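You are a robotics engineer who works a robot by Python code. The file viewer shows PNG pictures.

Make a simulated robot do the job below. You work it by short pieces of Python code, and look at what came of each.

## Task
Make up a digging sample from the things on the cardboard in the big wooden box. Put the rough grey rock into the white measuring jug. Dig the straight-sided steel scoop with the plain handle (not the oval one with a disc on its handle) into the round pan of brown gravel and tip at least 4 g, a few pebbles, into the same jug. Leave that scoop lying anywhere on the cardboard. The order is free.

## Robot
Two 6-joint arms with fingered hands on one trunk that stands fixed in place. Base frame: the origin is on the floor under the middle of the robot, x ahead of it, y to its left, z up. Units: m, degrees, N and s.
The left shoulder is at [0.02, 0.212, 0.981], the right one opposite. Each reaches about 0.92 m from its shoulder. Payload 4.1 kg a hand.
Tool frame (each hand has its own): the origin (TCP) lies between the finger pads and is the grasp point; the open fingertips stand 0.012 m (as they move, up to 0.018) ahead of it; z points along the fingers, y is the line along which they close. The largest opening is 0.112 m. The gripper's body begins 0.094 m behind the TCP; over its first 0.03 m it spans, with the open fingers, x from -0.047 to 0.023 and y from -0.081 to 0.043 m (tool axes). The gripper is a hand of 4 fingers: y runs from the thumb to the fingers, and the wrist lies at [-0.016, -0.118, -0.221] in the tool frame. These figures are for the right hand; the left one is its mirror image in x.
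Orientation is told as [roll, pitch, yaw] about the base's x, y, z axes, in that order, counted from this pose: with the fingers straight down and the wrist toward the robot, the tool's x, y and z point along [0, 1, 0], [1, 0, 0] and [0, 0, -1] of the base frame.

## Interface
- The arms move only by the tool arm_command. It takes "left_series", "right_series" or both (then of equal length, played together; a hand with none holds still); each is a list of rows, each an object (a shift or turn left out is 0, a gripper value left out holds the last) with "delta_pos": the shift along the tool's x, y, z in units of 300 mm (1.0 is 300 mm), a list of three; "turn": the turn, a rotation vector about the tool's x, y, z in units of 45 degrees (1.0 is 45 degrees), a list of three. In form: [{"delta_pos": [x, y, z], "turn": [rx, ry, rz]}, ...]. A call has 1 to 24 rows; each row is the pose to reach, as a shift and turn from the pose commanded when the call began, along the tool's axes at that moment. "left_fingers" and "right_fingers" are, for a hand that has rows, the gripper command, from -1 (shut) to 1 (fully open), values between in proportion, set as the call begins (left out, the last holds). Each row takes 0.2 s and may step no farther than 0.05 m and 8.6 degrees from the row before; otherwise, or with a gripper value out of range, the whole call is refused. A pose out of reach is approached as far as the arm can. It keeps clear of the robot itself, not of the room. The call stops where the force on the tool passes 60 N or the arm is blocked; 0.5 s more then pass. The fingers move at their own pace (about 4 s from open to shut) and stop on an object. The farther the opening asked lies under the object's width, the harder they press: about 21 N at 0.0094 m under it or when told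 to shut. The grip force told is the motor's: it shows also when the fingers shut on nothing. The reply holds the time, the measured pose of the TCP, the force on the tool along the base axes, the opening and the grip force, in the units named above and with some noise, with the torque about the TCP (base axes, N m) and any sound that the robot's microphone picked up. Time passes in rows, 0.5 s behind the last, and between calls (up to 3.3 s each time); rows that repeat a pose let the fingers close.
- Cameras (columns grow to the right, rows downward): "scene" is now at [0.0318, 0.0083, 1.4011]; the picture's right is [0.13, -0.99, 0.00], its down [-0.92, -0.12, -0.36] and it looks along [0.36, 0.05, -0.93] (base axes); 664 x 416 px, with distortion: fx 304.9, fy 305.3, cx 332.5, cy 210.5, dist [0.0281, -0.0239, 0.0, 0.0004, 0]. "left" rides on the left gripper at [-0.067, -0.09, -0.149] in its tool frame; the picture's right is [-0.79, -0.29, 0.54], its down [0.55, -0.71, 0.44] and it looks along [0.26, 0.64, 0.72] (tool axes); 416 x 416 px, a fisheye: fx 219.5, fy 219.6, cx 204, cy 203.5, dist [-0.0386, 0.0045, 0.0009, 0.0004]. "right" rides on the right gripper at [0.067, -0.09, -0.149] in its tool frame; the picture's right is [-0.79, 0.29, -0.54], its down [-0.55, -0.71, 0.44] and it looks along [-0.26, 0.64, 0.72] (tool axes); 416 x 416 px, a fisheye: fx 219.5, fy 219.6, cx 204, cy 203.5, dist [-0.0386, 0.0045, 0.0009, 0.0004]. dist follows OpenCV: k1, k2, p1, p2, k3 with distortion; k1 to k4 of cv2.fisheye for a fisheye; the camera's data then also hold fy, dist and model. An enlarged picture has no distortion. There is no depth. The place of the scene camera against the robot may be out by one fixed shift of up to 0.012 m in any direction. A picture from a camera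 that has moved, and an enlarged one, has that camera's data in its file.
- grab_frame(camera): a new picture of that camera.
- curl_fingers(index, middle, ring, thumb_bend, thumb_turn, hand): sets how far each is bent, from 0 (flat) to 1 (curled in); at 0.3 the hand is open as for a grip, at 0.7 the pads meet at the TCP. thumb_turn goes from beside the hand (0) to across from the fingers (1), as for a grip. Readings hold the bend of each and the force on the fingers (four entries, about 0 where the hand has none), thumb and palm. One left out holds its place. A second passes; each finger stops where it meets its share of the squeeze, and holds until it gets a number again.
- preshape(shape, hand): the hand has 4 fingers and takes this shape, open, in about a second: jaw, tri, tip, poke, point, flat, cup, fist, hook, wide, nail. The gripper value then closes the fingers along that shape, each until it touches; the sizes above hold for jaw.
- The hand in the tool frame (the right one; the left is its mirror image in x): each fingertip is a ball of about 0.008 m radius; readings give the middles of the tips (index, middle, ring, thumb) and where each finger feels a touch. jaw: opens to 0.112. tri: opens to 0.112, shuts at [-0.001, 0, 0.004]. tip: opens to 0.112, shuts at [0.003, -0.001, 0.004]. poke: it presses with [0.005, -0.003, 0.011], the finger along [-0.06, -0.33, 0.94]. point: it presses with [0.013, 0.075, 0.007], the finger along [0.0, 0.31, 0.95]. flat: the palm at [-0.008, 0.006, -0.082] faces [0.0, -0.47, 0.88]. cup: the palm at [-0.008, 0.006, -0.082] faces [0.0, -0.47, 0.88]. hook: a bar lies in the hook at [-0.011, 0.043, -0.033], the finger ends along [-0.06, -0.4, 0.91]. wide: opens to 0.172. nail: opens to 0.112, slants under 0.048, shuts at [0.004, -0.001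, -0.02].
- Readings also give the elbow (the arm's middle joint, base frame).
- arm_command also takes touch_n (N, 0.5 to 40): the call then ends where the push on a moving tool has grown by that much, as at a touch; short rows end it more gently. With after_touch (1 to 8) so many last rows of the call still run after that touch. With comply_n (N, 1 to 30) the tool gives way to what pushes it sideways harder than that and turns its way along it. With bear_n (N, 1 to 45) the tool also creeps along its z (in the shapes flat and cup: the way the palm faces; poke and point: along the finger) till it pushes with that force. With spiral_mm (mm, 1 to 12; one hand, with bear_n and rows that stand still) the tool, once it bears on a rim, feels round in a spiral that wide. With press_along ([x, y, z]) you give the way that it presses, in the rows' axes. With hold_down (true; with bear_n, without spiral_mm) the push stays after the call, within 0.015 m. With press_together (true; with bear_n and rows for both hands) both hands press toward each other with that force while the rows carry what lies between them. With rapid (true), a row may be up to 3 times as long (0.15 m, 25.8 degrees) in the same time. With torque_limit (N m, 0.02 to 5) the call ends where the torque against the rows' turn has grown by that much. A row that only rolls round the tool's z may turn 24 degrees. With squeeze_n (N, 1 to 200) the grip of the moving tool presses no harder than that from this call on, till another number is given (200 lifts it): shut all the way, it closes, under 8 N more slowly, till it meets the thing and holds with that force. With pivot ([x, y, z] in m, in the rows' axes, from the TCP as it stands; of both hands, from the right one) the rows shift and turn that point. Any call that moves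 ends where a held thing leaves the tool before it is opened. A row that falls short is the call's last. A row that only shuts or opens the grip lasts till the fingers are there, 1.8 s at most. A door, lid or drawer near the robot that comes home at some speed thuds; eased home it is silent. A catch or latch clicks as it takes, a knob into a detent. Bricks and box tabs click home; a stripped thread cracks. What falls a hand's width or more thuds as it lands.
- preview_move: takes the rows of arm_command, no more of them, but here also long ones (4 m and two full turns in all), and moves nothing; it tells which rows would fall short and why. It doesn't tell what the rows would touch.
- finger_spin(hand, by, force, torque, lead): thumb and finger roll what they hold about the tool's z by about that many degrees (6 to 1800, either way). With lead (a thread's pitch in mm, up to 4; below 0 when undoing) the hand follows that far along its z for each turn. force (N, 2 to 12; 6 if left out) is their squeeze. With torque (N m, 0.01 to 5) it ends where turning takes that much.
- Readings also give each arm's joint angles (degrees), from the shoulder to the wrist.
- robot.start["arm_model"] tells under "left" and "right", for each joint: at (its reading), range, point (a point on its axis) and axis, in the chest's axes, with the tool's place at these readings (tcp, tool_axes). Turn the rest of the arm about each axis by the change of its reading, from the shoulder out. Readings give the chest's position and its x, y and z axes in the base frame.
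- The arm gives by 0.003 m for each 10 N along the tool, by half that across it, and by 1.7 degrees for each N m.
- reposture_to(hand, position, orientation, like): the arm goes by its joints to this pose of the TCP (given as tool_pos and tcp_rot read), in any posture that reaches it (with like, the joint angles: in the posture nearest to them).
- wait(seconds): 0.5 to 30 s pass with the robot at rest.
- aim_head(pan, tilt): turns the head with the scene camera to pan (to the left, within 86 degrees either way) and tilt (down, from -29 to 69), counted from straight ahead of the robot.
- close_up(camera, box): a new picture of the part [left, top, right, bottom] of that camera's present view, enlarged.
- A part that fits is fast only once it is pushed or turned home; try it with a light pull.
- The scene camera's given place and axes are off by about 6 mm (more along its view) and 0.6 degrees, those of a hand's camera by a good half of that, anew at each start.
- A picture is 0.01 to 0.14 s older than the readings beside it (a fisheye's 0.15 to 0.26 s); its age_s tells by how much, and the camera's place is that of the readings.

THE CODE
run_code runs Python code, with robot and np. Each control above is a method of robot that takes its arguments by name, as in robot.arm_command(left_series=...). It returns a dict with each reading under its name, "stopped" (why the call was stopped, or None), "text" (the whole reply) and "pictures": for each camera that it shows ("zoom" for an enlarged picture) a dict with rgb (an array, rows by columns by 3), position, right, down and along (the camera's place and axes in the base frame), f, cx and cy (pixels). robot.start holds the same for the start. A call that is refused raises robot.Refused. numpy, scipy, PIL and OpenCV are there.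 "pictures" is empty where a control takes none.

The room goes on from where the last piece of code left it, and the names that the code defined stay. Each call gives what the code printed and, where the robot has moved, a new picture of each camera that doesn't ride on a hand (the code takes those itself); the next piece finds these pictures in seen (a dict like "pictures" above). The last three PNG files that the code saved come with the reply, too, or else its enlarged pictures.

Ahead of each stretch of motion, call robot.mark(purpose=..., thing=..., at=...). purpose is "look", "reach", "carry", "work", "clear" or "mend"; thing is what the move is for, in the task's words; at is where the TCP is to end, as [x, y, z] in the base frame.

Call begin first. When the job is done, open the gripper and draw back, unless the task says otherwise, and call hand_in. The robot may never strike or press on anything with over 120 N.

Request:
begin()

```text
The code runs in /workdir/runs/start0.
time_s: 0.0
left_tool_pos: [0.4249, 0.1857, 0.6272]
left_tcp_rot: [0.0, 0.0, 0.0]
left_force: [-0.3, 0.1, 0.2]
left_wrist_torque: [0.0, -0.01, 0.01]
left_finger_gap: 0.1113
left_gripper_force: 0.1
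left_shape: jaw
left_bend: [0.3, 0.3, 0.3, 0.3, 0.97]
left_finger forces: [0.0, 0.0, 0.1, 0.0, 0.1, 0.0]
left_fingertips: [[-0.0124, 0.0623, 0.0044], [0.0108, 0.0642, 0.004], [0.034, 0.0645, -0.0007], [0.0, -0.0642, 0.0016]]
left_joint angles: [-4.4, 61.4, 0.0, 133.5, 23.0, -54.8, -22.5]
left_elbow: [0.3632, 0.237, 1.1266]
right_tool_pos: [0.5719, -0.309, 0.5996]
right_tcp_rot: [0.1, 0.1, 0.0]
right_force: [0.2, 0.4, 0.3]
right_wrist_torque: [0.01, 0.01, -0.01]
right_finger_gap: 0.1117
right_gripper_force: 0.1
right_shape: jaw
right_bend: [0.3, 0.3, 0.3, 0.3, 0.97]
right_finger forces: [0.1, 0.0, 0.0, 0.0, 0.0, 0.1]
right_fingertips: [[0.0119, 0.063, 0.0042], [-0.011, 0.0636, 0.0042], [-0.0341, 0.0643, 0.0007], [0.0005, -0.0638, 0.0027]]
right_joint angles: [13.2, 61.4, 0.0, 97.4, 20.9, -20.9, -42.4]
right_elbow: [0.3526, -0.3355, 1.0921]
chest position: [-0.0006, 0.0001, 0.9807]
chest axes: [[1.0, 0.0, 0.0], [0.0, 1.0, 0.0], [0.0, 0.0, 1.0]]
head pan, tilt: [7.7, 68.8]
at 0 s; pictures: scene
```

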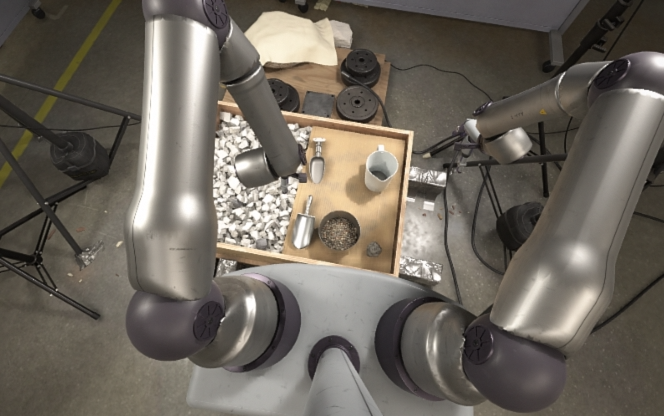

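```python
from PIL import Image
import json
print({k:(v if k not in('pictures',) else '') for k,v in robot.start.items()})
p=robot.start['pictures']['scene']
print({k:v for k,v in p.items() if k!='rgb'})
r=robot.close_up(camera='scene',box=[270,120,430,280])
z=r['pictures']['zoom']; print({k:v for k,v in z.items() if k!='rgb'}, z['rgb'].shape)
Image.fromarray(z['rgb']).save('z0.png')
for c in ['left','right']:
    r=robot.grab_frame(camera=c); Image.fromarray(r['pictures'][c]['rgb']).resize((832,832),Image.LANCZOS).save(c+'.png')
    print({k:v for k,v in r['pictures'][c].items() if k!='rgb'})
```

```text
{'stopped': None, 'text': 'time_s: 0.0\nleft_tool_pos: [0.4249, 0.1857, 0.6272]\nleft_tcp_rot: [0.0, 0.0, 0.0]\nleft_force: [-0.3, 0.1, 0.2]\nleft_wrist_torque: [0.0, -0.01, 0.01]\nleft_finger_gap: 0.1113\nleft_gripper_force: 0.1\nleft_shape: jaw\nleft_bend: [0.3, 0.3, 0.3, 0.3, 0.97]\nleft_finger forces: [0.0, 0.0, 0.1, 0.0, 0.1, 0.0]\nleft_fingertips: [[-0.0124, 0.0623, 0.0044], [0.0108, 0.0642, 0.004], [0.034, 0.0645, -0.0007], [0.0, -0.0642, 0.0016]]\nleft_joint angles: [-4.4, 61.4, 0.0, 133.5, 23.0, -54.8, -22.5]\nleft_elbow: [0.3632, 0.237, 1.1266]\nright_tool_pos: [0.5719, -0.309, 0.5996]\nright_tcp_rot: [0.1, 0.1, 0.0]\nright_force: [0.2, 0.4, 0.3]\nright_wrist_torque: [0.01, 0.01, -0.01]\nright_finger_gap: 0.1117\nright_gripper_force: 0.1\nright_shape: jaw\nright_bend: [0.3, 0.3, 0.3, 0.3, 0.97]\nright_finger forces: [0.1, 0.0, 0.0, 0.0, 0.0, 0.1]\nright_fingertips: [[0.0119, 0.063, 0.0042], [-0.011, 0.0636, 0.0042], [-0.0341, 0.0643, 0.0007], [0.0005, -0.0638, 0.0027]]\nright_joint angles: [13.2, 61.4, 0.0, 97.4, 20.9, -20.9, -42.4]\nright_elbow: [0.3526, -0.3355, 1.0921]\nchest position: [-0.0006, 0.0001, 0.9807]\nchest axes: [[1.0, 0.0, 0.0], [0.0, 1.0, 0.0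], [0.0, 0.0, 1.0]]\nhead pan, tilt: [7.7, 68.8]', 'time_s': 0.0, 'left_tool_pos': [0.4249, 0.1857, 0.6272], 'left_tcp_rot': [0.0, 0.0, 0.0], 'left_force': [-0.3, 0.1, 0.2], 'left_wrist_torque': [0.0, -0.01, 0.01], 'left_finger_gap': 0.1113, 'left_gripper_force': 0.1, 'left_shape': 'jaw', 'left_bend': [0.3, 0.3, 0.3, 0.3, 0.97], 'left_finger forces': [0.0, 0.0, 0.1, 0.0, 0.1, 0.0], 'left_fingertips': [[-0.0124, 0.0623, 0.0044], [0.0108, 0.0642, 0.004], [0.034, 0.0645, -0.0007], [0.0, -0.0642, 0.0016]], 'left_joint angles': [-4.4, 61.4, 0.0, 133.5, 23.0, -54.8, -22.5], 'left_elbow': [0.3632, 0.237, 1.1266], 'right_tool_pos': [0.5719, -0.309, 0.5996], 'right_tcp_rot': [0.1, 0.1, 0.0], 'right_force': [0.2, 0.4, 0.3], 'right_wrist_torque': [0.01, 0.01, -0.01], 'right_finger_gap': 0.1117, 'right_gripper_force': 0.1, 'right_shape': 'jaw', 'right_bend': [0.3, 0.3, 0.3, 0.3, 0.97], 'right_finger forces': [0.1, 0.0, 0.0, 0.0, 0.0, 0.1], 'right_fingertips': [[0.0119, 0.063, 0.0042], [-0.011, 0.0636, 0.0042], [-0.0341, 0.0643, 0.0007], [0.0005, -0.0638, 0.0027]], 'right_joint angles': [13.2, 61.4, 0.0, 97.4, 20.9, -20.9, -42.4], 'right_elbow': [0.3526, -0.3355, 1.0921], 'chest position': [-0.0006, 0.0001, 0.9807], 'chest axes': [[1.0, 0.0, 0.0], [0.0, 1.0, 0.0], [0.0, 0.0, 1.0]], 'head pan, tilt': [7.7, 68.8], 'pictures': '', 'arm_model': {'left': {'at': [-4.44, 61.36, 0.0, 133.48, 23.04, -54.76, -22.52], 'range': [[-129.0, 129.0], [-84.0, 118.0], [0.0, 0.0], [2.0, 147.0], [-164.0, 164.0], [-115.0, 115.0], [-172.0, 172.0]], 'point': [[0.02, 0.1566, -0.1514], [0.02, 0.2119, 0.0], [0.1177, 0.2232, 0.0529], [0.363, 0.2372, 0.1468], [0.3751, 0.2033, 0.0568], [0.3072, 0.2014, -0.1323], [0.3493, 0.2014, -0.1882]], 'axis': [[0.0, 0.3429, 0.9394], [0.0774, 0.9366, -0.3419], [0.0, 0.0, 0.0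], [0.0774, 0.9366, -0.3419], [0.2553, 0.3129, 0.9149], [-0.306, 0.9237, -0.2305], [-0.6017, 0.0, 0.7987]], 'slides': [False, False, False, False, False, False, False], 'tcp': [0.4254, 0.1849, -0.3537], 'tool_axes': [[0.0, 1.0, 0.0], [1.0, 0.0, -0.0001], [-0.0001, 0.0, -1.0]]}, 'right': {'at': [13.25, 61.4, 0.0, 97.41, 20.94, -20.9, -42.42], 'range': [[-129.0, 129.0], [-84.0, 118.0], [0.0, 0.0], [2.0, 147.0], [-164.0, 164.0], [-115.0, 115.0], [-172.0, 172.0]], 'point': [[0.02, -0.1566, -0.1514], [0.02, -0.2119, 0.0], [0.1154, -0.2514, 0.0425], [0.355, -0.3362, 0.1104], [0.4196, -0.3262, 0.0388], [0.4531, -0.3262, -0.1593], [0.4952, -0.3261, -0.2152]], 'axis': [[0.0, 0.3429, -0.9394], [0.2292, 0.9144, 0.3338], [0.0, 0.0, 0.0], [0.2292, 0.9144, 0.3338], [0.3518, 0.2419, -0.9043], [0.5384, 0.738, 0.4069], [0.6018, 0.0013, -0.7986]], 'slides': [False, False, False, False, False, False, False], 'tcp': [0.5713, -0.3094, -0.3807], 'tool_axes': [[-0.0005, 1.0, 0.0012], [1.0, 0.0005, 0.0], [0.0, 0.0012, -1.0]]}}}
{'position': array([0.0318, 0.0083, 1.4011]), 'right': array([ 0.1334, -0.9911,  0.    ]), 'down': array([-0.9237, -0.1243, -0.3624]), 'along': array([ 0.3591,  0.0483, -0.932 ]), 'f': 304.9, 'cx': 332.5, 'cy': 210.5, 'fy': 305.3, 'dist': array([ 0.0281, -0.0239,  0.    ,  0.0004,  0.    ]), 'model': 'radial', 'age_s': 0.096}
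{'position': array([0.0318, 0.0083, 1.4011]), 'right': array([ 0.1334, -0.9911,  0.    ]), 'down': array([-0.9237, -0.1243, -0.3624]), 'along': array([ 0.3591,  0.0483, -0.932 ]), 'f': 793.6, 'cx': 286.6, 'cy': 234.5, 'age_s': 0.096} (415, 664, 3)
{'position': array([0.3343, 0.1184, 0.7767]), 'right': array([-0.2866, -0.7917, -0.5394]), 'down': array([-0.7107,  0.5533, -0.4344]), 'along': array([ 0.6423,  0.2588, -0.7213]), 'f': 219.5, 'cx': 204.0, 'cy': 203.5, 'fy': 219.6, 'dist': array([-0.0386,  0.0045,  0.0009,  0.0004]), 'model': 'fisheye', 'age_s': 0.192}
{'position': array([ 0.4815, -0.2426,  0.749 ]), 'right': array([ 0.2872, -0.7927,  0.5376]), 'down': array([-0.7103, -0.5529, -0.4357]), 'along': array([ 0.6426, -0.2568, -0.7219]), 'f': 219.5, 'cx': 204.0, 'cy': 203.5, 'fy': 219.6, 'dist': array([-0.0386,  0.0045,  0.0009,  0.0004]), 'model': 'fisheye', 'age_s': 0.197}
at 0 s; pictures: z0.png, left.png, right.png
```

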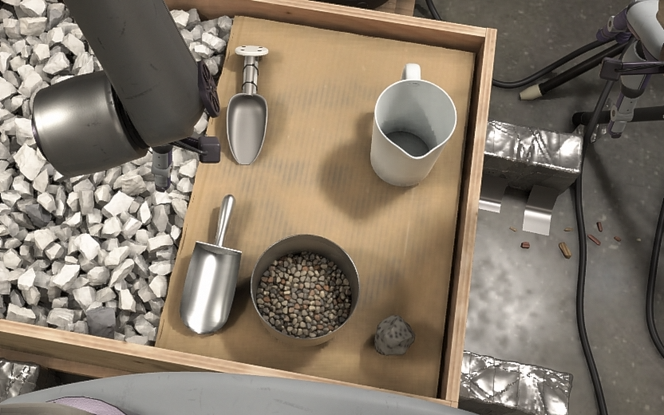

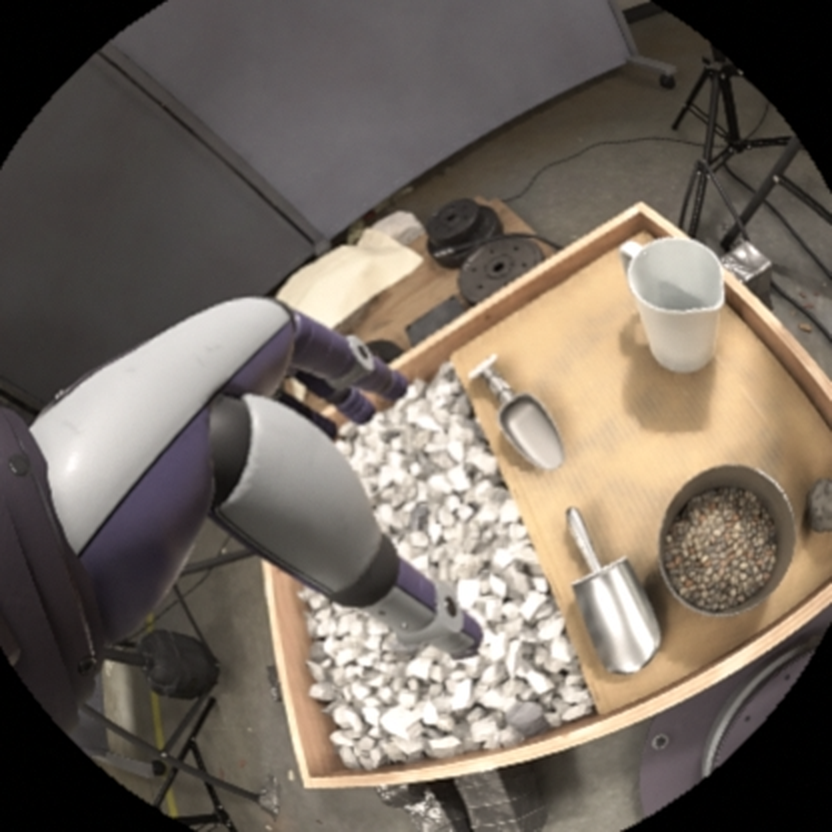

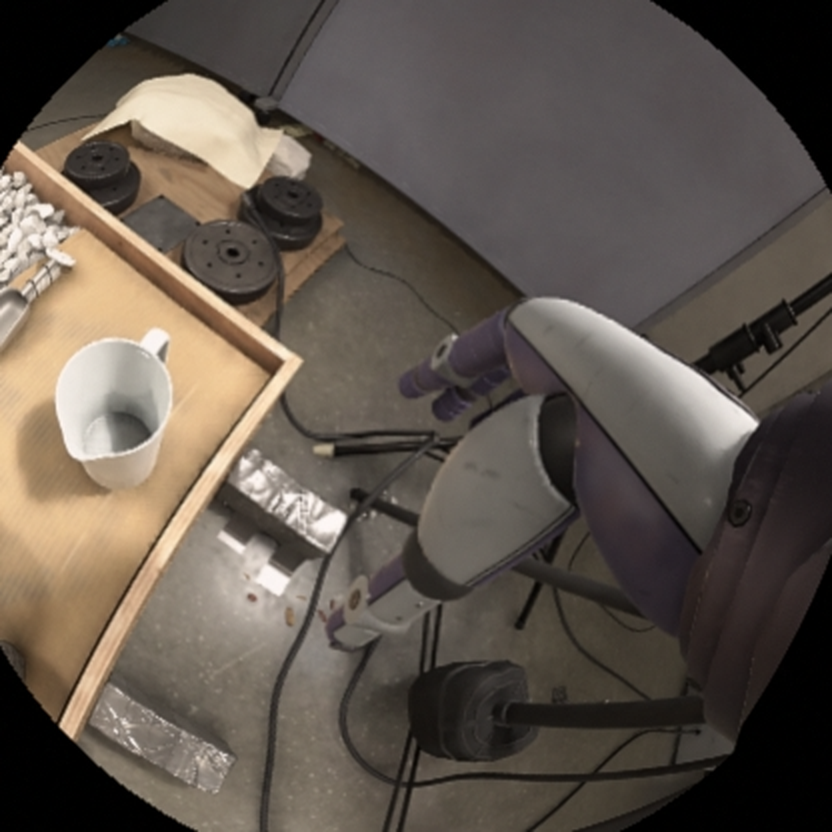

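```python
import cv2
from scipy.spatial.transform import Rotation as Rot
from scipy.optimize import least_squares
def ray(c,u,v):
    fy=c.get('fy',c['f'])
    if 'dist' in c and c.get('dist') is not None:
        K=np.array([[c['f'],0,c['cx']],[0,fy,c['cy']],[0,0,1.]])
        pt=np.array([[[u,v]]],float)
        if c['model']=='fisheye': x,y=cv2.fisheye.undistortPoints(pt,K,np.array(c['dist'],float))[0,0]
        else: x,y=cv2.undistortPoints(pt,K,np.array(c['dist'],float))[0,0]
    else: x,y=(u-c['cx'])/c['f'],(v-c['cy'])/fy
    d=x*np.array(c['right'])+y*np.array(c['down'])+np.array(c['along'])
    return np.array(c['position']),d/np.linalg.norm(d)
def proj(c,P):
    P=np.atleast_2d(P)-np.array(c['position'])
    X=np.stack([P@c['right'],P@c['down'],P@c['along']],1)
    fy=c.get('fy',c['f'])
    if 'dist' in c and c.get('dist') is not None:
        K=np.array([[c['f'],0,c['cx']],[0,fy,c['cy']],[0,0,1.]])
        if c['model']=='fisheye': return cv2.fisheye.projectPoints(X[None],np.zeros(3),np.zeros(3),K,np.array(c['dist'],float))[0][0]
        return cv2.projectPoints(X,np.zeros(3),np.zeros(3),K,np.array(c['dist'],float))[0][:,0]
    return np.stack([c['cx']+c['f']*X[:,0]/X[:,2],c['cy']+fy*X[:,1]/X[:,2]],1)
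def onz(c,u,v,z):
    o,d=ray(c,u,v); return o+d*(z-o[2])/d[2]
def tri(*obs):
    A=np.zeros((3,3));b=np.zeros(3);rs=[ray(*o) for o in obs]
    for o,d in rs:
        M=np.eye(3)-np.outer(d,d);A+=M;b+=M@o
    P=np.linalg.solve(A,b)
    return P.round(4),[round(float(np.linalg.norm(np.cross(P-o,d))),4) for o,d in rs]
def zoom(cam,box,name=None):
    z=robot.close_up(camera=cam,box=box)['pictures']['zoom']
    if name: Image.fromarray(z['rgb']).save(name+'.png')
    return z
S1=zoom('scene',[280,190,392,260],'s1')
S2=zoom('scene',[295,128,407,198],'s2')
L1=zoom('left',[275,215,416,356],'l1')
print(L1['rgb'].shape,{k:v for k,v in L1.items() if k!='rgb'})
```

```text
(416, 416, 3) {'position': array([0.3343, 0.1184, 0.7767]), 'right': array([-0.2866, -0.7917, -0.5394]), 'down': array([-0.7107,  0.5533, -0.4344]), 'along': array([ 0.6423,  0.2588, -0.7213]), 'f': 199.1, 'cx': -11.1, 'cy': -11.1, 'age_s': 0.192}
at 0 s; pictures: s1.png, s2.png, l1.png
```

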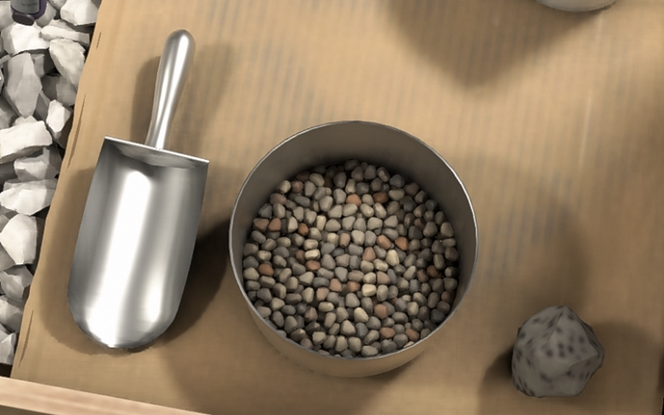

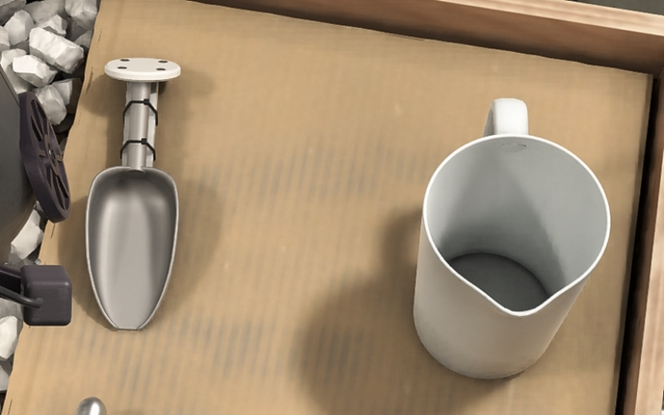

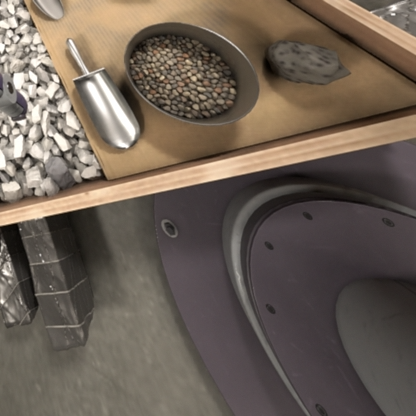

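```python
L2=zoom('left',[275,245,345,340]); print({k:v for k,v in L2.items() if k in('f','cx','cy')})
Image.fromarray(L2['rgb']).resize((1248,1248),Image.BICUBIC).save('l2.png')
L3=zoom('left',[295,105,375,190]); print({k:v for k,v in L3.items() if k in('f','cx','cy')})
Image.fromarray(L3['rgb']).resize((832,832),Image.BICUBIC).save('l3.png')
R1=zoom('right',[15,155,105,250]); print({k:v for k,v in R1.items() if k in('f','cx','cy')})
Image.fromarray(R1['rgb']).resize((832,832),Image.BICUBIC).save('r1.png')
L0=robot.grab_frame(camera='left')['pictures']['left'];R0=robot.grab_frame(camera='right')['pictures']['right'];S0=zoom('scene',[270,120,430,280])
```

```text
{'f': 582.1, 'cx': -166.4, 'cy': -116.2}
{'f': 588.1, 'cx': -261.4, 'cy': 422.1}
{'f': 540.2, 'cx': 679.8, 'cy': 211.6}
at 0 s; pictures: l2.png, l3.png, r1.png
```

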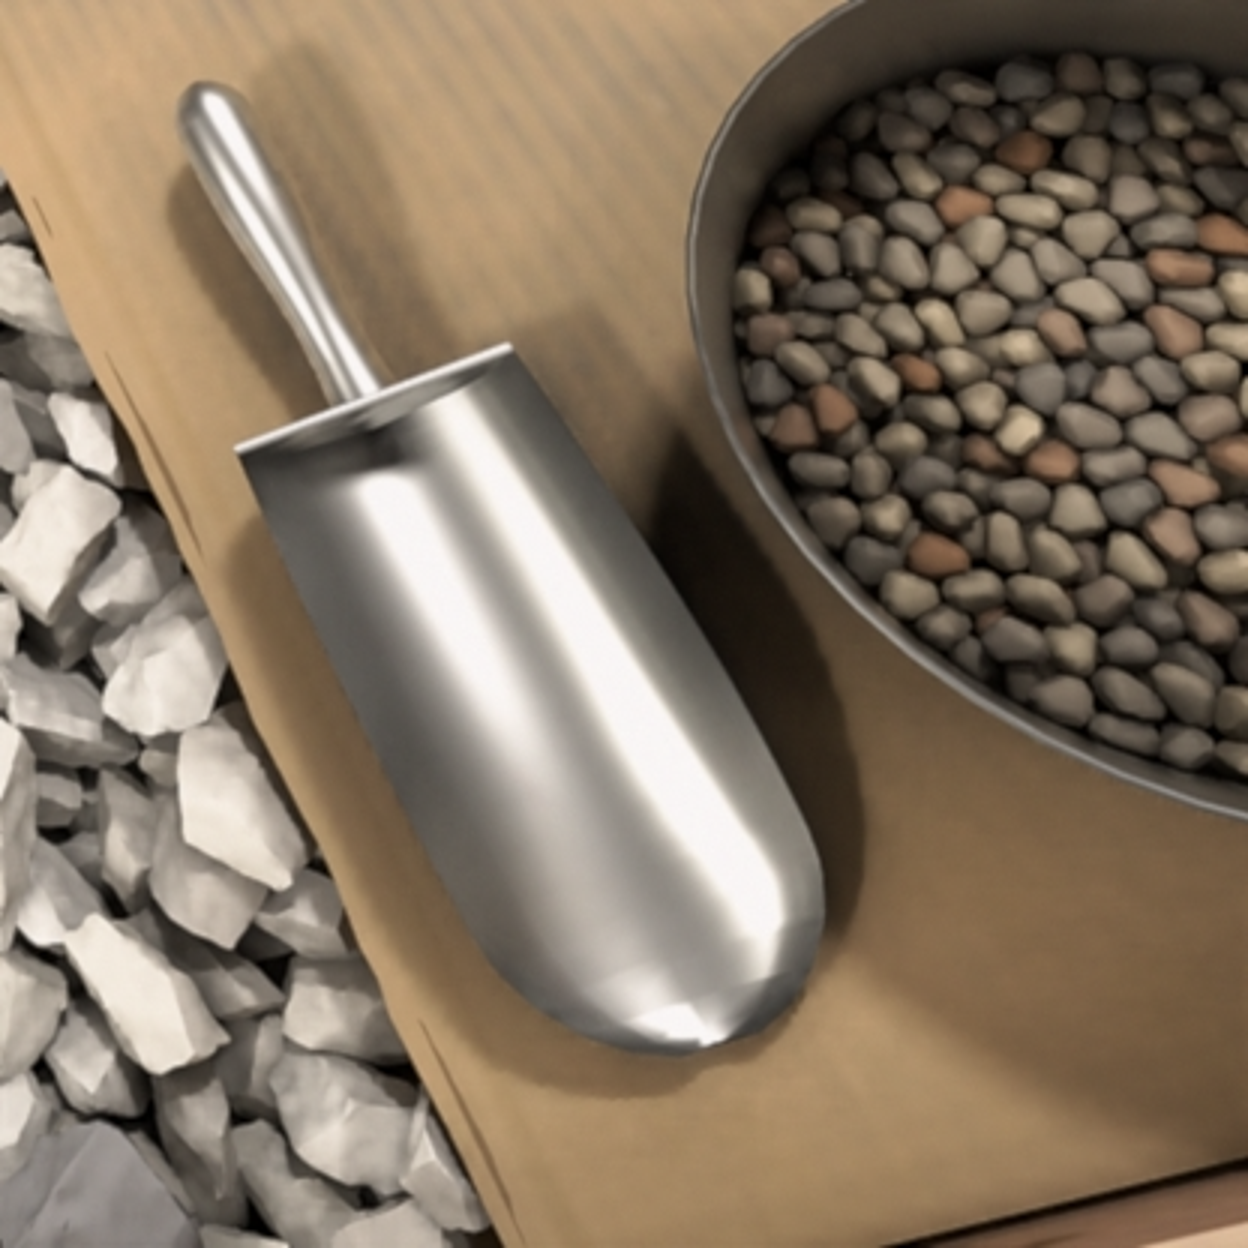

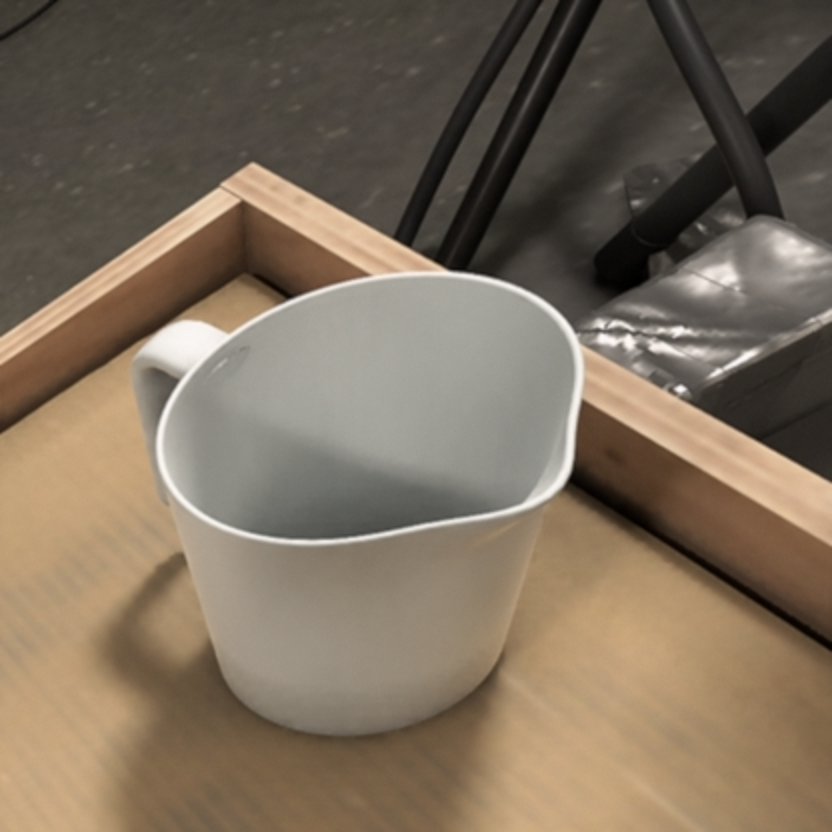

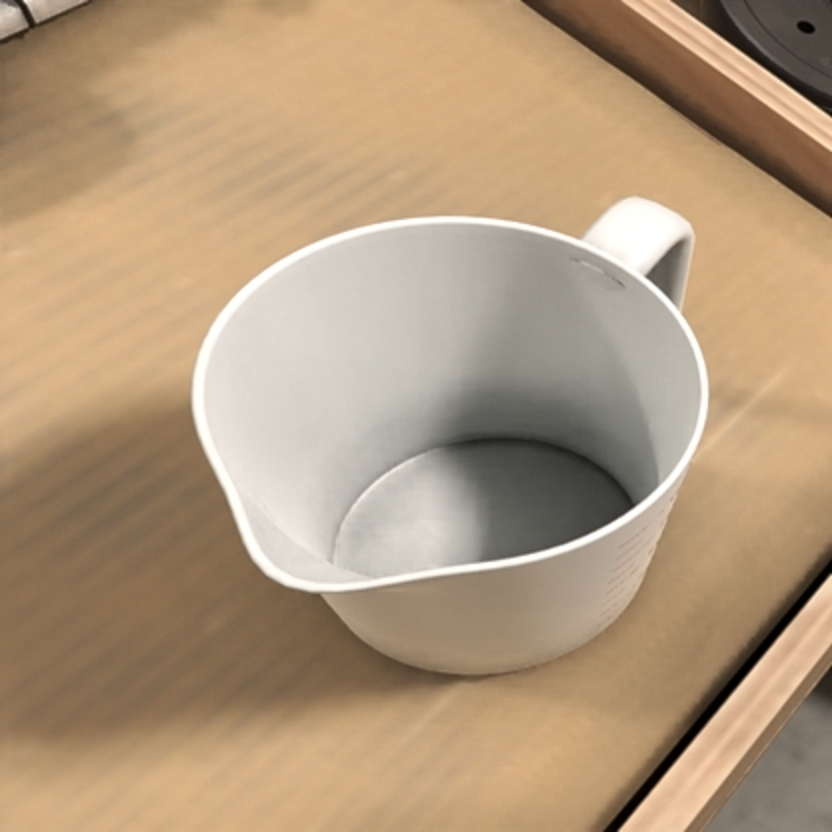

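```python
def q(c,U,V,k): return (c,(U+.5)/k-.5,(V+.5)/k-.5)
print('back L',tri((S1,105,138),q(L2,236,449,3)))
print('back R',tri((S1,209,161),q(L2,511,345,3)))
print('handle end',tri((S1,183,31),q(L2,200,84,3)))
print('handle ball ctr',tri((S1,180,45),q(L2,214,118,3)))
print('handle root',tri((S1,155,146),q(L2,355,393,3)))
print('tip',tri((S1,115,349),q(L2,712,1046,3)))
print('box corner',tri((S0,496,29),q(L3,253,162,2),q(R0,302,361,2)))
print('card corner',tri((S0,474,53),q(L3,246,272,2)))
print('spout',tri((S2,521,315),q(L3,562,487,2),q(R1,275,576,2)))
print('spout LR',tri(q(L3,562,487,2),q(R1,275,576,2)))
print('mark',tri((S2,513,147),q(L3,229,364,2),q(R1,598,273,2)))
print('mark LR',tri(q(L3,229,364,2),q(R1,598,273,2)))
print('peb1',tri((S1,265,270),q(L2,936,553,3)))
print('peb2',tri((S1,402,243),q(L2,1222,234,3)))
print('peb3',tri((S1,303,229),q(L2,917,372,3)))
print('peb4',tri((S1,380,197),q(L2,1024,152,3)))
print('card far left corner',tri((S0,236,16),q(L0,451,355,2),q(R0,80,228,2)))
```

```text
back L (array([0.4067, 0.1856, 0.3559]), [0.0017, 0.0017])
back R (array([0.4058, 0.1246, 0.3385]), [0.0015, 0.0015])
handle end (array([0.4555, 0.1438, 0.4203]), [0.0019, 0.0019])
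handle ball ctr (array([0.454 , 0.1464, 0.4029]), [0.0017, 0.0017])
handle root (array([0.4078, 0.157 , 0.3496]), [0.0003, 0.0003])
tip (array([0.2924, 0.1691, 0.286 ]), [0.0009, 0.0009])
box corner (array([ 0.876 , -0.2406,  0.2666]), [0.0117, 0.0059, 0.0062])
card corner (array([ 0.8455, -0.2099,  0.2387]), [0.0092, 0.0092])
spout (array([ 0.5545, -0.1122,  0.3848]), [0.0092, 0.0053, 0.0043])
spout LR (array([ 0.5516, -0.1145,  0.3807]), [0.0007, 0.0007])
mark (array([ 0.6866, -0.0997,  0.3649]), [0.0099, 0.0043, 0.0057])
mark LR (array([ 0.6821, -0.1016,  0.3635]), [0.0008, 0.0008])
peb1 (array([0.3485, 0.0815, 0.3103]), [0.0014, 0.0014])
peb2 (array([ 3.794e-01, -1.000e-04,  2.972e-01]), [0.004, 0.004])
peb3 (array([0.3765, 0.0625, 0.313 ]), [0.0028, 0.0028])
peb4 (array([0.4052, 0.0175, 0.3051]), [0.0042, 0.0042])
card far left corner (array([0.8674, 0.2089, 0.2309]), [0.0125, 0.0043, 0.0097])
at 0 s; pictures: none, as the robot has not moved
```

```python
def tiles(cam,x0,y0,x1,y1,w,h):
    out=[]
    for a in np.linspace(x0,x1-w,int(np.ceil((x1-x0-w)/(w*0.8)))+1):
        for b in np.linspace(y0,y1-h,int(np.ceil((y1-y0-h)/(h*0.8)))+1):
            try: out.append(robot.close_up(camera=cam,box=[int(a),int(b),int(a+w),int(b+h)])['pictures']['zoom'])
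            except Exception as e: print(a,b,e)
    return out
def ortho(ts,z,xr,yr,res=0.001,pose=None):
    xs=np.arange(xr[1],xr[0],-res); ys=np.arange(yr[1],yr[0],-res)
    X,Y=np.meshgrid(xs,ys,indexing='ij'); P=np.stack([X,Y,np.full_like(X,z)],-1)
    img=np.zeros(X.shape+(3,),np.uint8); best=np.full(X.shape,0.)
    for c in ts:
        cc=dict(c); 
        if pose: cc.update(pose)
        D=P-cc['position']; zz=D@cc['along']
        u=c['cx']+c['f']*(D@cc['right'])/zz; v=c['cy']+c['f']*(D@cc['down'])/zz
        H,W=c['rgb'].shape[:2]
        m=np.minimum(np.minimum(u,W-1-u),np.minimum(v,H-1-v)); m[zz<=0]=-1
        sc=np.where(m>0,c['f']+m*0.01,0)
        w=cv2.remap(c['rgb'],u.astype(np.float32),v.astype(np.float32),cv2.INTER_CUBIC)
        k=sc>best; img[k]=w[k]; best[k]=sc[k]
    return img
import time
t=time.time()
TS=tiles('scene',215,40,460,290,112,70)
TL=tiles('left',140,90,416,390,70,70)
TR=tiles('right',0,50,200,400,70,70)
print(len(TS),len(TL),len(TR),time.time()-t)
xr=(0.2,1.3);yr=(-0.45,0.55)
OS,OL,OR=[ortho(T,0.24,xr,yr) for T in(TS,TL,TR)]
for n,o in zip('SLR',(OS,OL,OR)): Image.fromarray(o).save('o'+n+'.png')
```

```text
15 30 24 56.86223530769348
at 0 s; pictures: oS.png, oL.png, oR.png
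```

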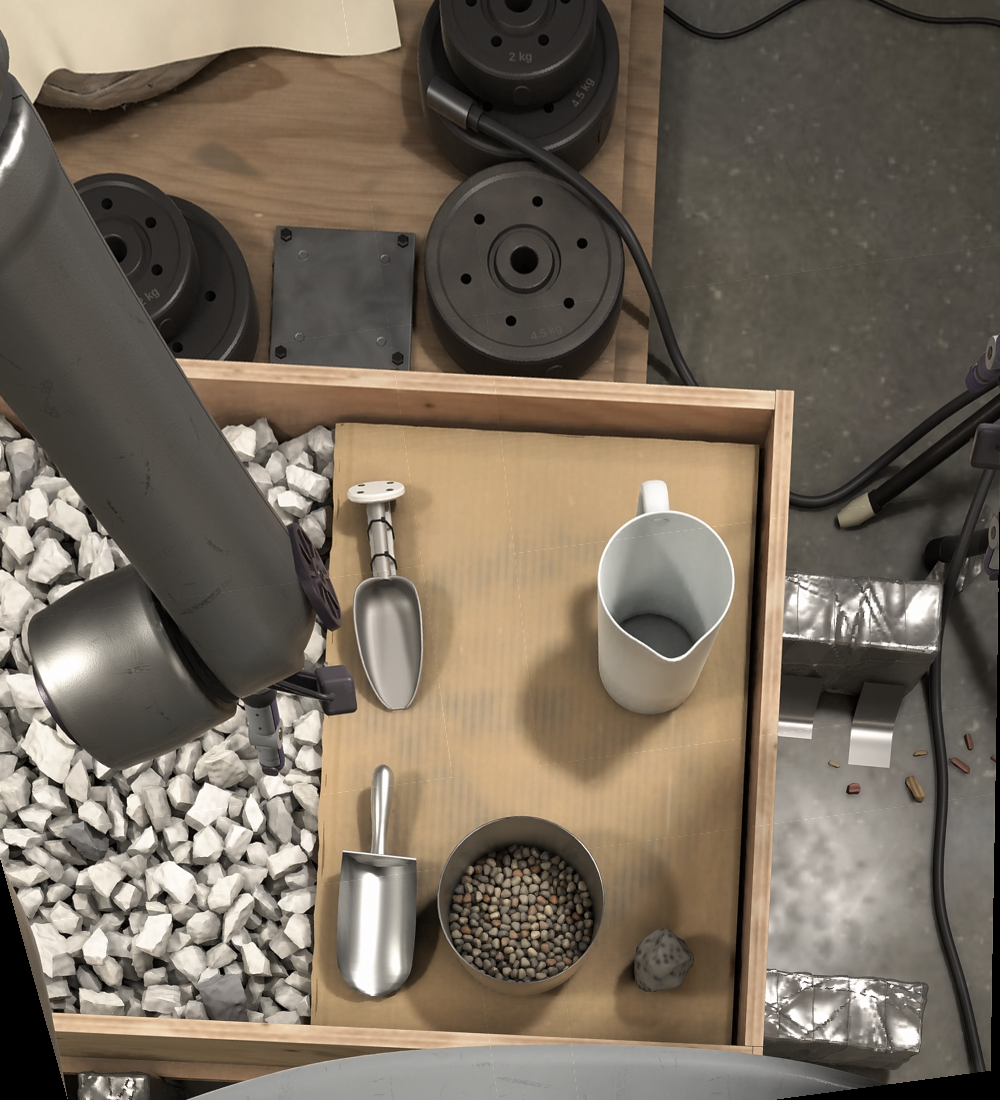

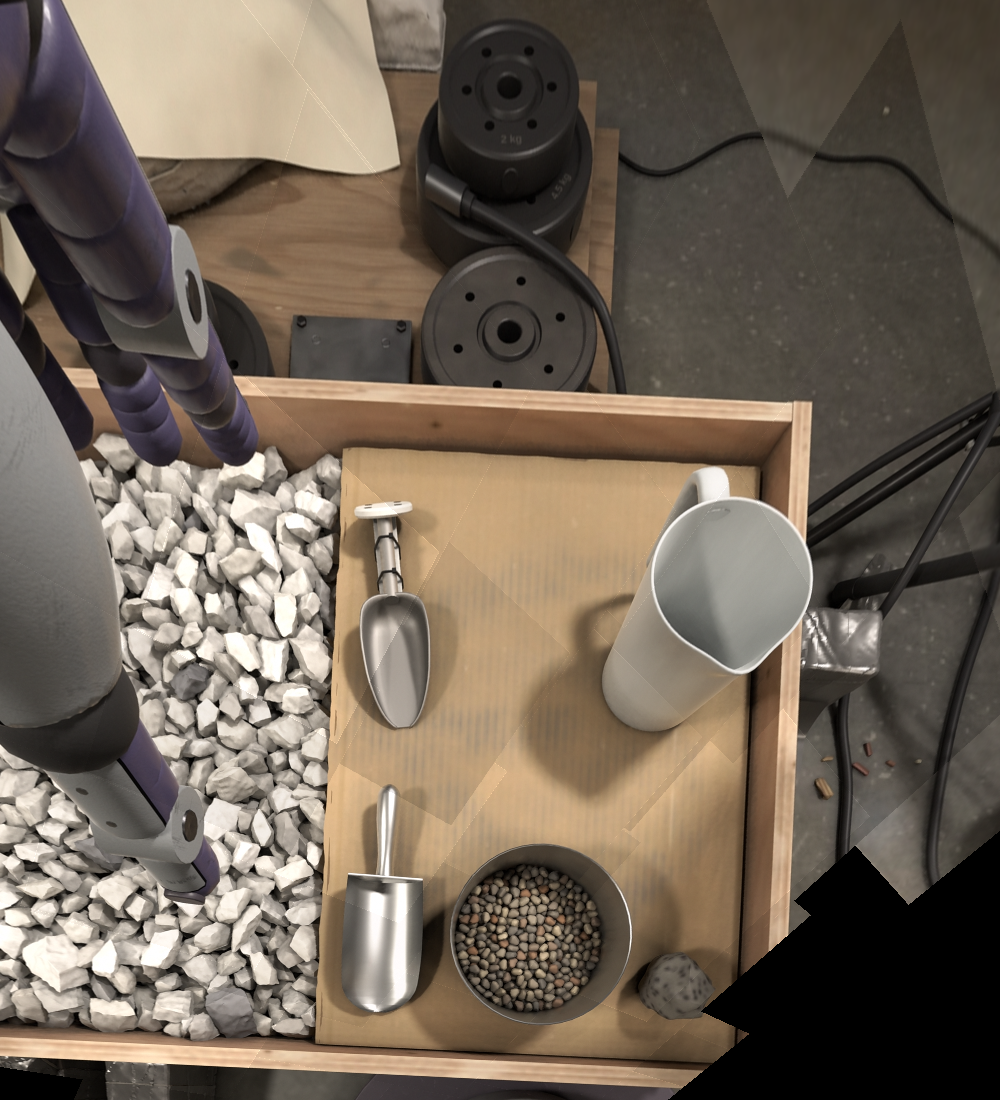

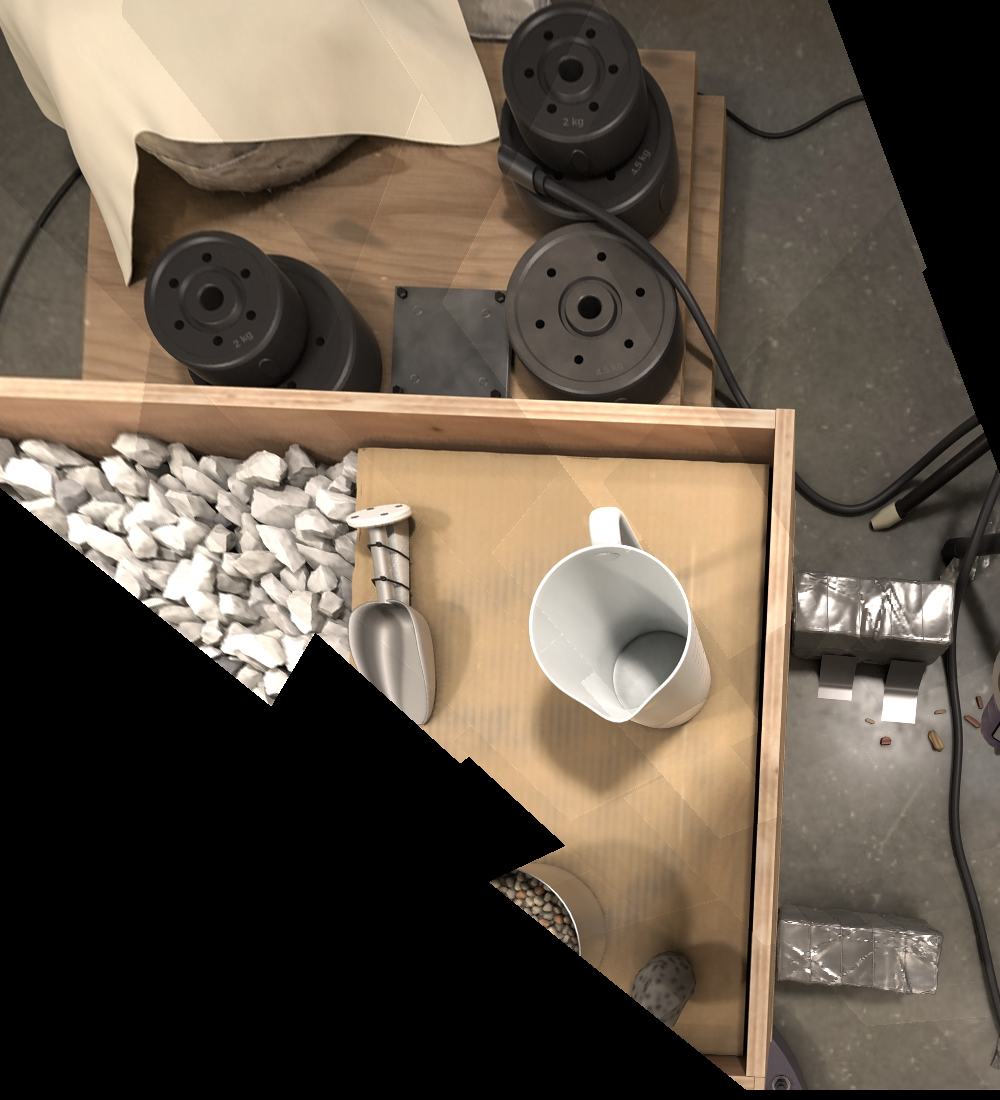

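```python
def o2w(u,v,z=0.24): return np.array([xr[1]-v*0.001,yr[1]-u*0.001,z])
sift=cv2.SIFT_create(contrastThreshold=0.02)
F={}
for n,o in zip('SLR',(OS,OL,OR)):
    F[n]=sift.detectAndCompute(cv2.cvtColor(o,cv2.COLOR_RGB2GRAY),None)
C0={'S':TS[0]['position'],'L':TL[0]['position'],'R':TR[0]['position']}
bf=cv2.BFMatcher()
pairs=[]
def dirn(n,u,v):
    d=o2w(u,v)-C0[n]; return d/np.linalg.norm(d)
for a,b in ['SL','SR','LR']:
    ms=bf.knnMatch(F[a][1],F[b][1],k=2); cnt=0
    for m,m2 in ms:
        if m.distance<0.65*m2.distance:
            da=dirn(a,*F[a][0][m.queryIdx].pt); db=dirn(b,*F[b][0][m.trainIdx].pt)
            n=np.cross(da,db); e=(C0[a]-C0[b])@n/np.linalg.norm(n)
            if abs(e)<0.04: pairs.append((a,b,da,db)); cnt+=1
    print(a,b,cnt)
# manual three-view points
man=[((538,202),(521,281),(602,257)),((479,219),(471,297),(551,273)),((582,243),(561,317),(640,293)),((466,279),(458,349),(540,324)),((511,321),(498,384),(579,359)),((569,303),(549,369),(628,344)),
((497,41),(490,126),(552,108)),((543,40),(531,125),(594,107)),((794,391),(812,402),(795,410)),((336,423),(343,448),(358,448)),((430,406),(436,425),(441,429)),((852,789),None,(885,741)),((914,788),(823,789),(936,741)),((968,742),(868,749),(980,703)),((660,521),(720,511),(610,555)),((277,226),(293,315),(395,287)),((415,234),(412,321),(508,291))]
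idx={'S':0,'L':1,'R':2}
A=np.array([idx[p[0]] for p in pairs]);B=np.array([idx[p[1]] for p in pairs]);DA=np.array([p[2] for p in pairs]);DB=np.array([p[3] for p in pairs])
CC=np.array([C0[n] for n in 'SLR'])
def trid(os,ds):
    Am=np.zeros((3,3));b=np.zeros(3)
    for o,d in zip(os,ds):
        M=np.eye(3)-np.outer(d,d);Am+=M;b+=M@o
    return np.linalg.solve(Am,b)
def res(x,rob=True):
    x=x.reshape(3,6); Rm=Rot.from_rotvec(x[:,3:]).as_matrix(); C=CC+x[:,:3]
    da=np.einsum('nij,nj->ni',Rm[A],DA);db=np.einsum('nij,nj->ni',Rm[B],DB)
    n=np.cross(da,db);e=((C[A]-C[B])*n).sum(1)/np.linalg.norm(n,axis=1)/0.0008
    if rob: e=np.sign(e)*np.sqrt(np.log1p(e*e))
    out=[e]
    for m in man:
        ii=[i for i in range(3) if m[i]]
        ds=[Rm[i]@dirn('SLR'[i],*m[i]) for i in ii]; P=trid(C[ii],ds)
        for i,d in zip(ii,ds): out.append(np.cross(P-C[i],d)/0.001)
    sp=np.array([0.008,0.003,0.003])[:,None]; sr=np.radians([0.5,0.3,0.3])[:,None]
    out+= [(x[:,:3]/sp).ravel(),(x[:,3:]/sr).ravel()]
    return np.concatenate(out)
x=least_squares(lambda x:res(x,False),np.zeros(18),loss='soft_l1',x_scale=0.01).x
x=least_squares(res,x,x_scale=0.01).x
XC=x.reshape(3,6);print(XC[:,:3].round(4),np.degrees(XC[:,3:]).round(2)); e=res(x,False);print(np.median(abs(e[:len(pairs)])),np.abs(e[len(pairs):-18]).max())
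RM=Rot.from_rotvec(XC[:,3:]).as_matrix(); CN=CC+XC[:,:3]
def T3(S=None,L=None,R=None):
    m=(S,L,R);ii=[i for i in range(3) if m[i]]
    ds=[RM[i]@dirn('SLR'[i],*m[i]) for i in ii]; P=trid(CN[ii],ds)
    return P.round(4),[round(float(np.linalg.norm(np.cross(P-CN[i],d))),4) for i,d in zip(ii,ds)]
for m in man: print(m,T3(*m))
```

```text
S L 394
S R 154
L R 80
[[-0.0004  0.0044 -0.0037]
 [ 0.0003 -0.0025 -0.003 ]
 [-0.0002  0.0018  0.0035]] [[-0.47  0.57 -0.02]
 [ 0.1  -0.22  0.1 ]
 [ 0.34  0.13 -0.09]]
0.230228359111754 0.8407400474730875
((538, 202), (521, 281), (602, 257)) (array([1.1983, 0.0058, 0.1014]), [0.0003, 0.0005, 0.0001])
((479, 219), (471, 297), (551, 273)) (array([1.1759, 0.07  , 0.104 ]), [0.0009, 0.0009, 0.0002])
((582, 243), (561, 317), (640, 293)) (array([ 1.1507, -0.0433,  0.1034]), [0.0007, 0.0004, 0.0007])
((466, 279), (458, 349), (540, 324)) (array([1.1129, 0.0853, 0.1016]), [0.0001, 0.0001, 0.0002])
((511, 321), (498, 384), (579, 359)) (array([1.0668, 0.0352, 0.1027]), [0.0007, 0.0004, 0.0003])
((569, 303), (549, 369), (628, 344)) (array([ 1.0842, -0.0285,  0.1046]), [0.0004, 0.0001, 0.0002])
((497, 41), (490, 126), (552, 108)) (array([1.3314, 0.0497, 0.1422]), [0.0001, 0.0004, 0.0003])
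((543, 40), (531, 125), (594, 107)) (array([1.336e+00, 5.000e-04, 1.395e-01]), [0.0002, 0.0002, 0.0002])
((794, 391), (812, 402), (795, 410)) (array([ 0.8677, -0.2407,  0.2693]), [0.0001, 0.0004, 0.0004])
((336, 423), (343, 448), (358, 448)) (array([0.8608, 0.2075, 0.2322]), [0.0001, 0.0001, 0.0])
((430, 406), (436, 425), (441, 429)) (array([0.8696, 0.113 , 0.2454]), [0.0009, 0.0009, 0.0003])
((852, 789), None, (885, 741)) (array([ 0.5944, -0.3732, -0.0038]), [0.0004, 0.0004])
((914, 788), (823, 789), (936, 741)) (array([ 0.594 , -0.4474, -0.0008]), [0.001, 0.0006, 0.0009])
((968, 742), (868, 749), (980, 703)) (array([ 0.6505, -0.5125, -0.0012]), [0.0006, 0.001, 0.0011])
((660, 521), (720, 511), (610, 555)) (array([ 0.6798, -0.1007,  0.3687]), [0.0004, 0.0005, 0.0004])
((277, 226), (293, 315), (395, 287)) (array([1.2036, 0.3028, 0.0622]), [0.0006, 0.0005, 0.0005])
((415, 234), (412, 321), (508, 291)) (array([1.1903, 0.1449, 0.0678]), [0.0007, 0.0009, 0.0004])
at 0 s; pictures: none, as the robot has not moved
```

```python
def pose_of(i,c): return dict(position=CN[i],right=RM[i]@c['right'],down=RM[i]@c['down'],along=RM[i]@c['along'])
PS,PL,PR=pose_of(0,TS[0]),pose_of(1,TL[0]),pose_of(2,TR[0])
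xr2=(0.24,0.56);yr2=(-0.2,0.26)
O2=[ortho(T,0.235,xr2,yr2,0.0004,pose=P) for T,P in((TS+[S1],PS),(TL+[L2],PL),(TR,PR))]
for n,o in zip('SLR',O2): Image.fromarray(o).save('p'+n+'.png')
# all matched points
pts=[]
for a,b,da,db in pairs:
    i,j=idx[a],idx[b]; d1,d2=RM[i]@da,RM[j]@db
    P=trid(CN[[i,j]],[d1,d2]); 
    if np.linalg.norm(np.cross(P-CN[i],d1))<0.0006: pts.append(list(P)+[i,j])
pts=np.array(pts)
k=np.hypot(pts[:,0]-0.37,pts[:,1]-0.02)<0.07
print(k.sum(),np.percentile(pts[k,2],[10,25,50,75,90])); print(pts[k&(pts[:,4]==2)].round(3))
```

```text
141 [0.25522801 0.25720913 0.25893611 0.25992634 0.26080738]
[]
at 0 s; pictures: pS.png, pL.png, pR.png
```

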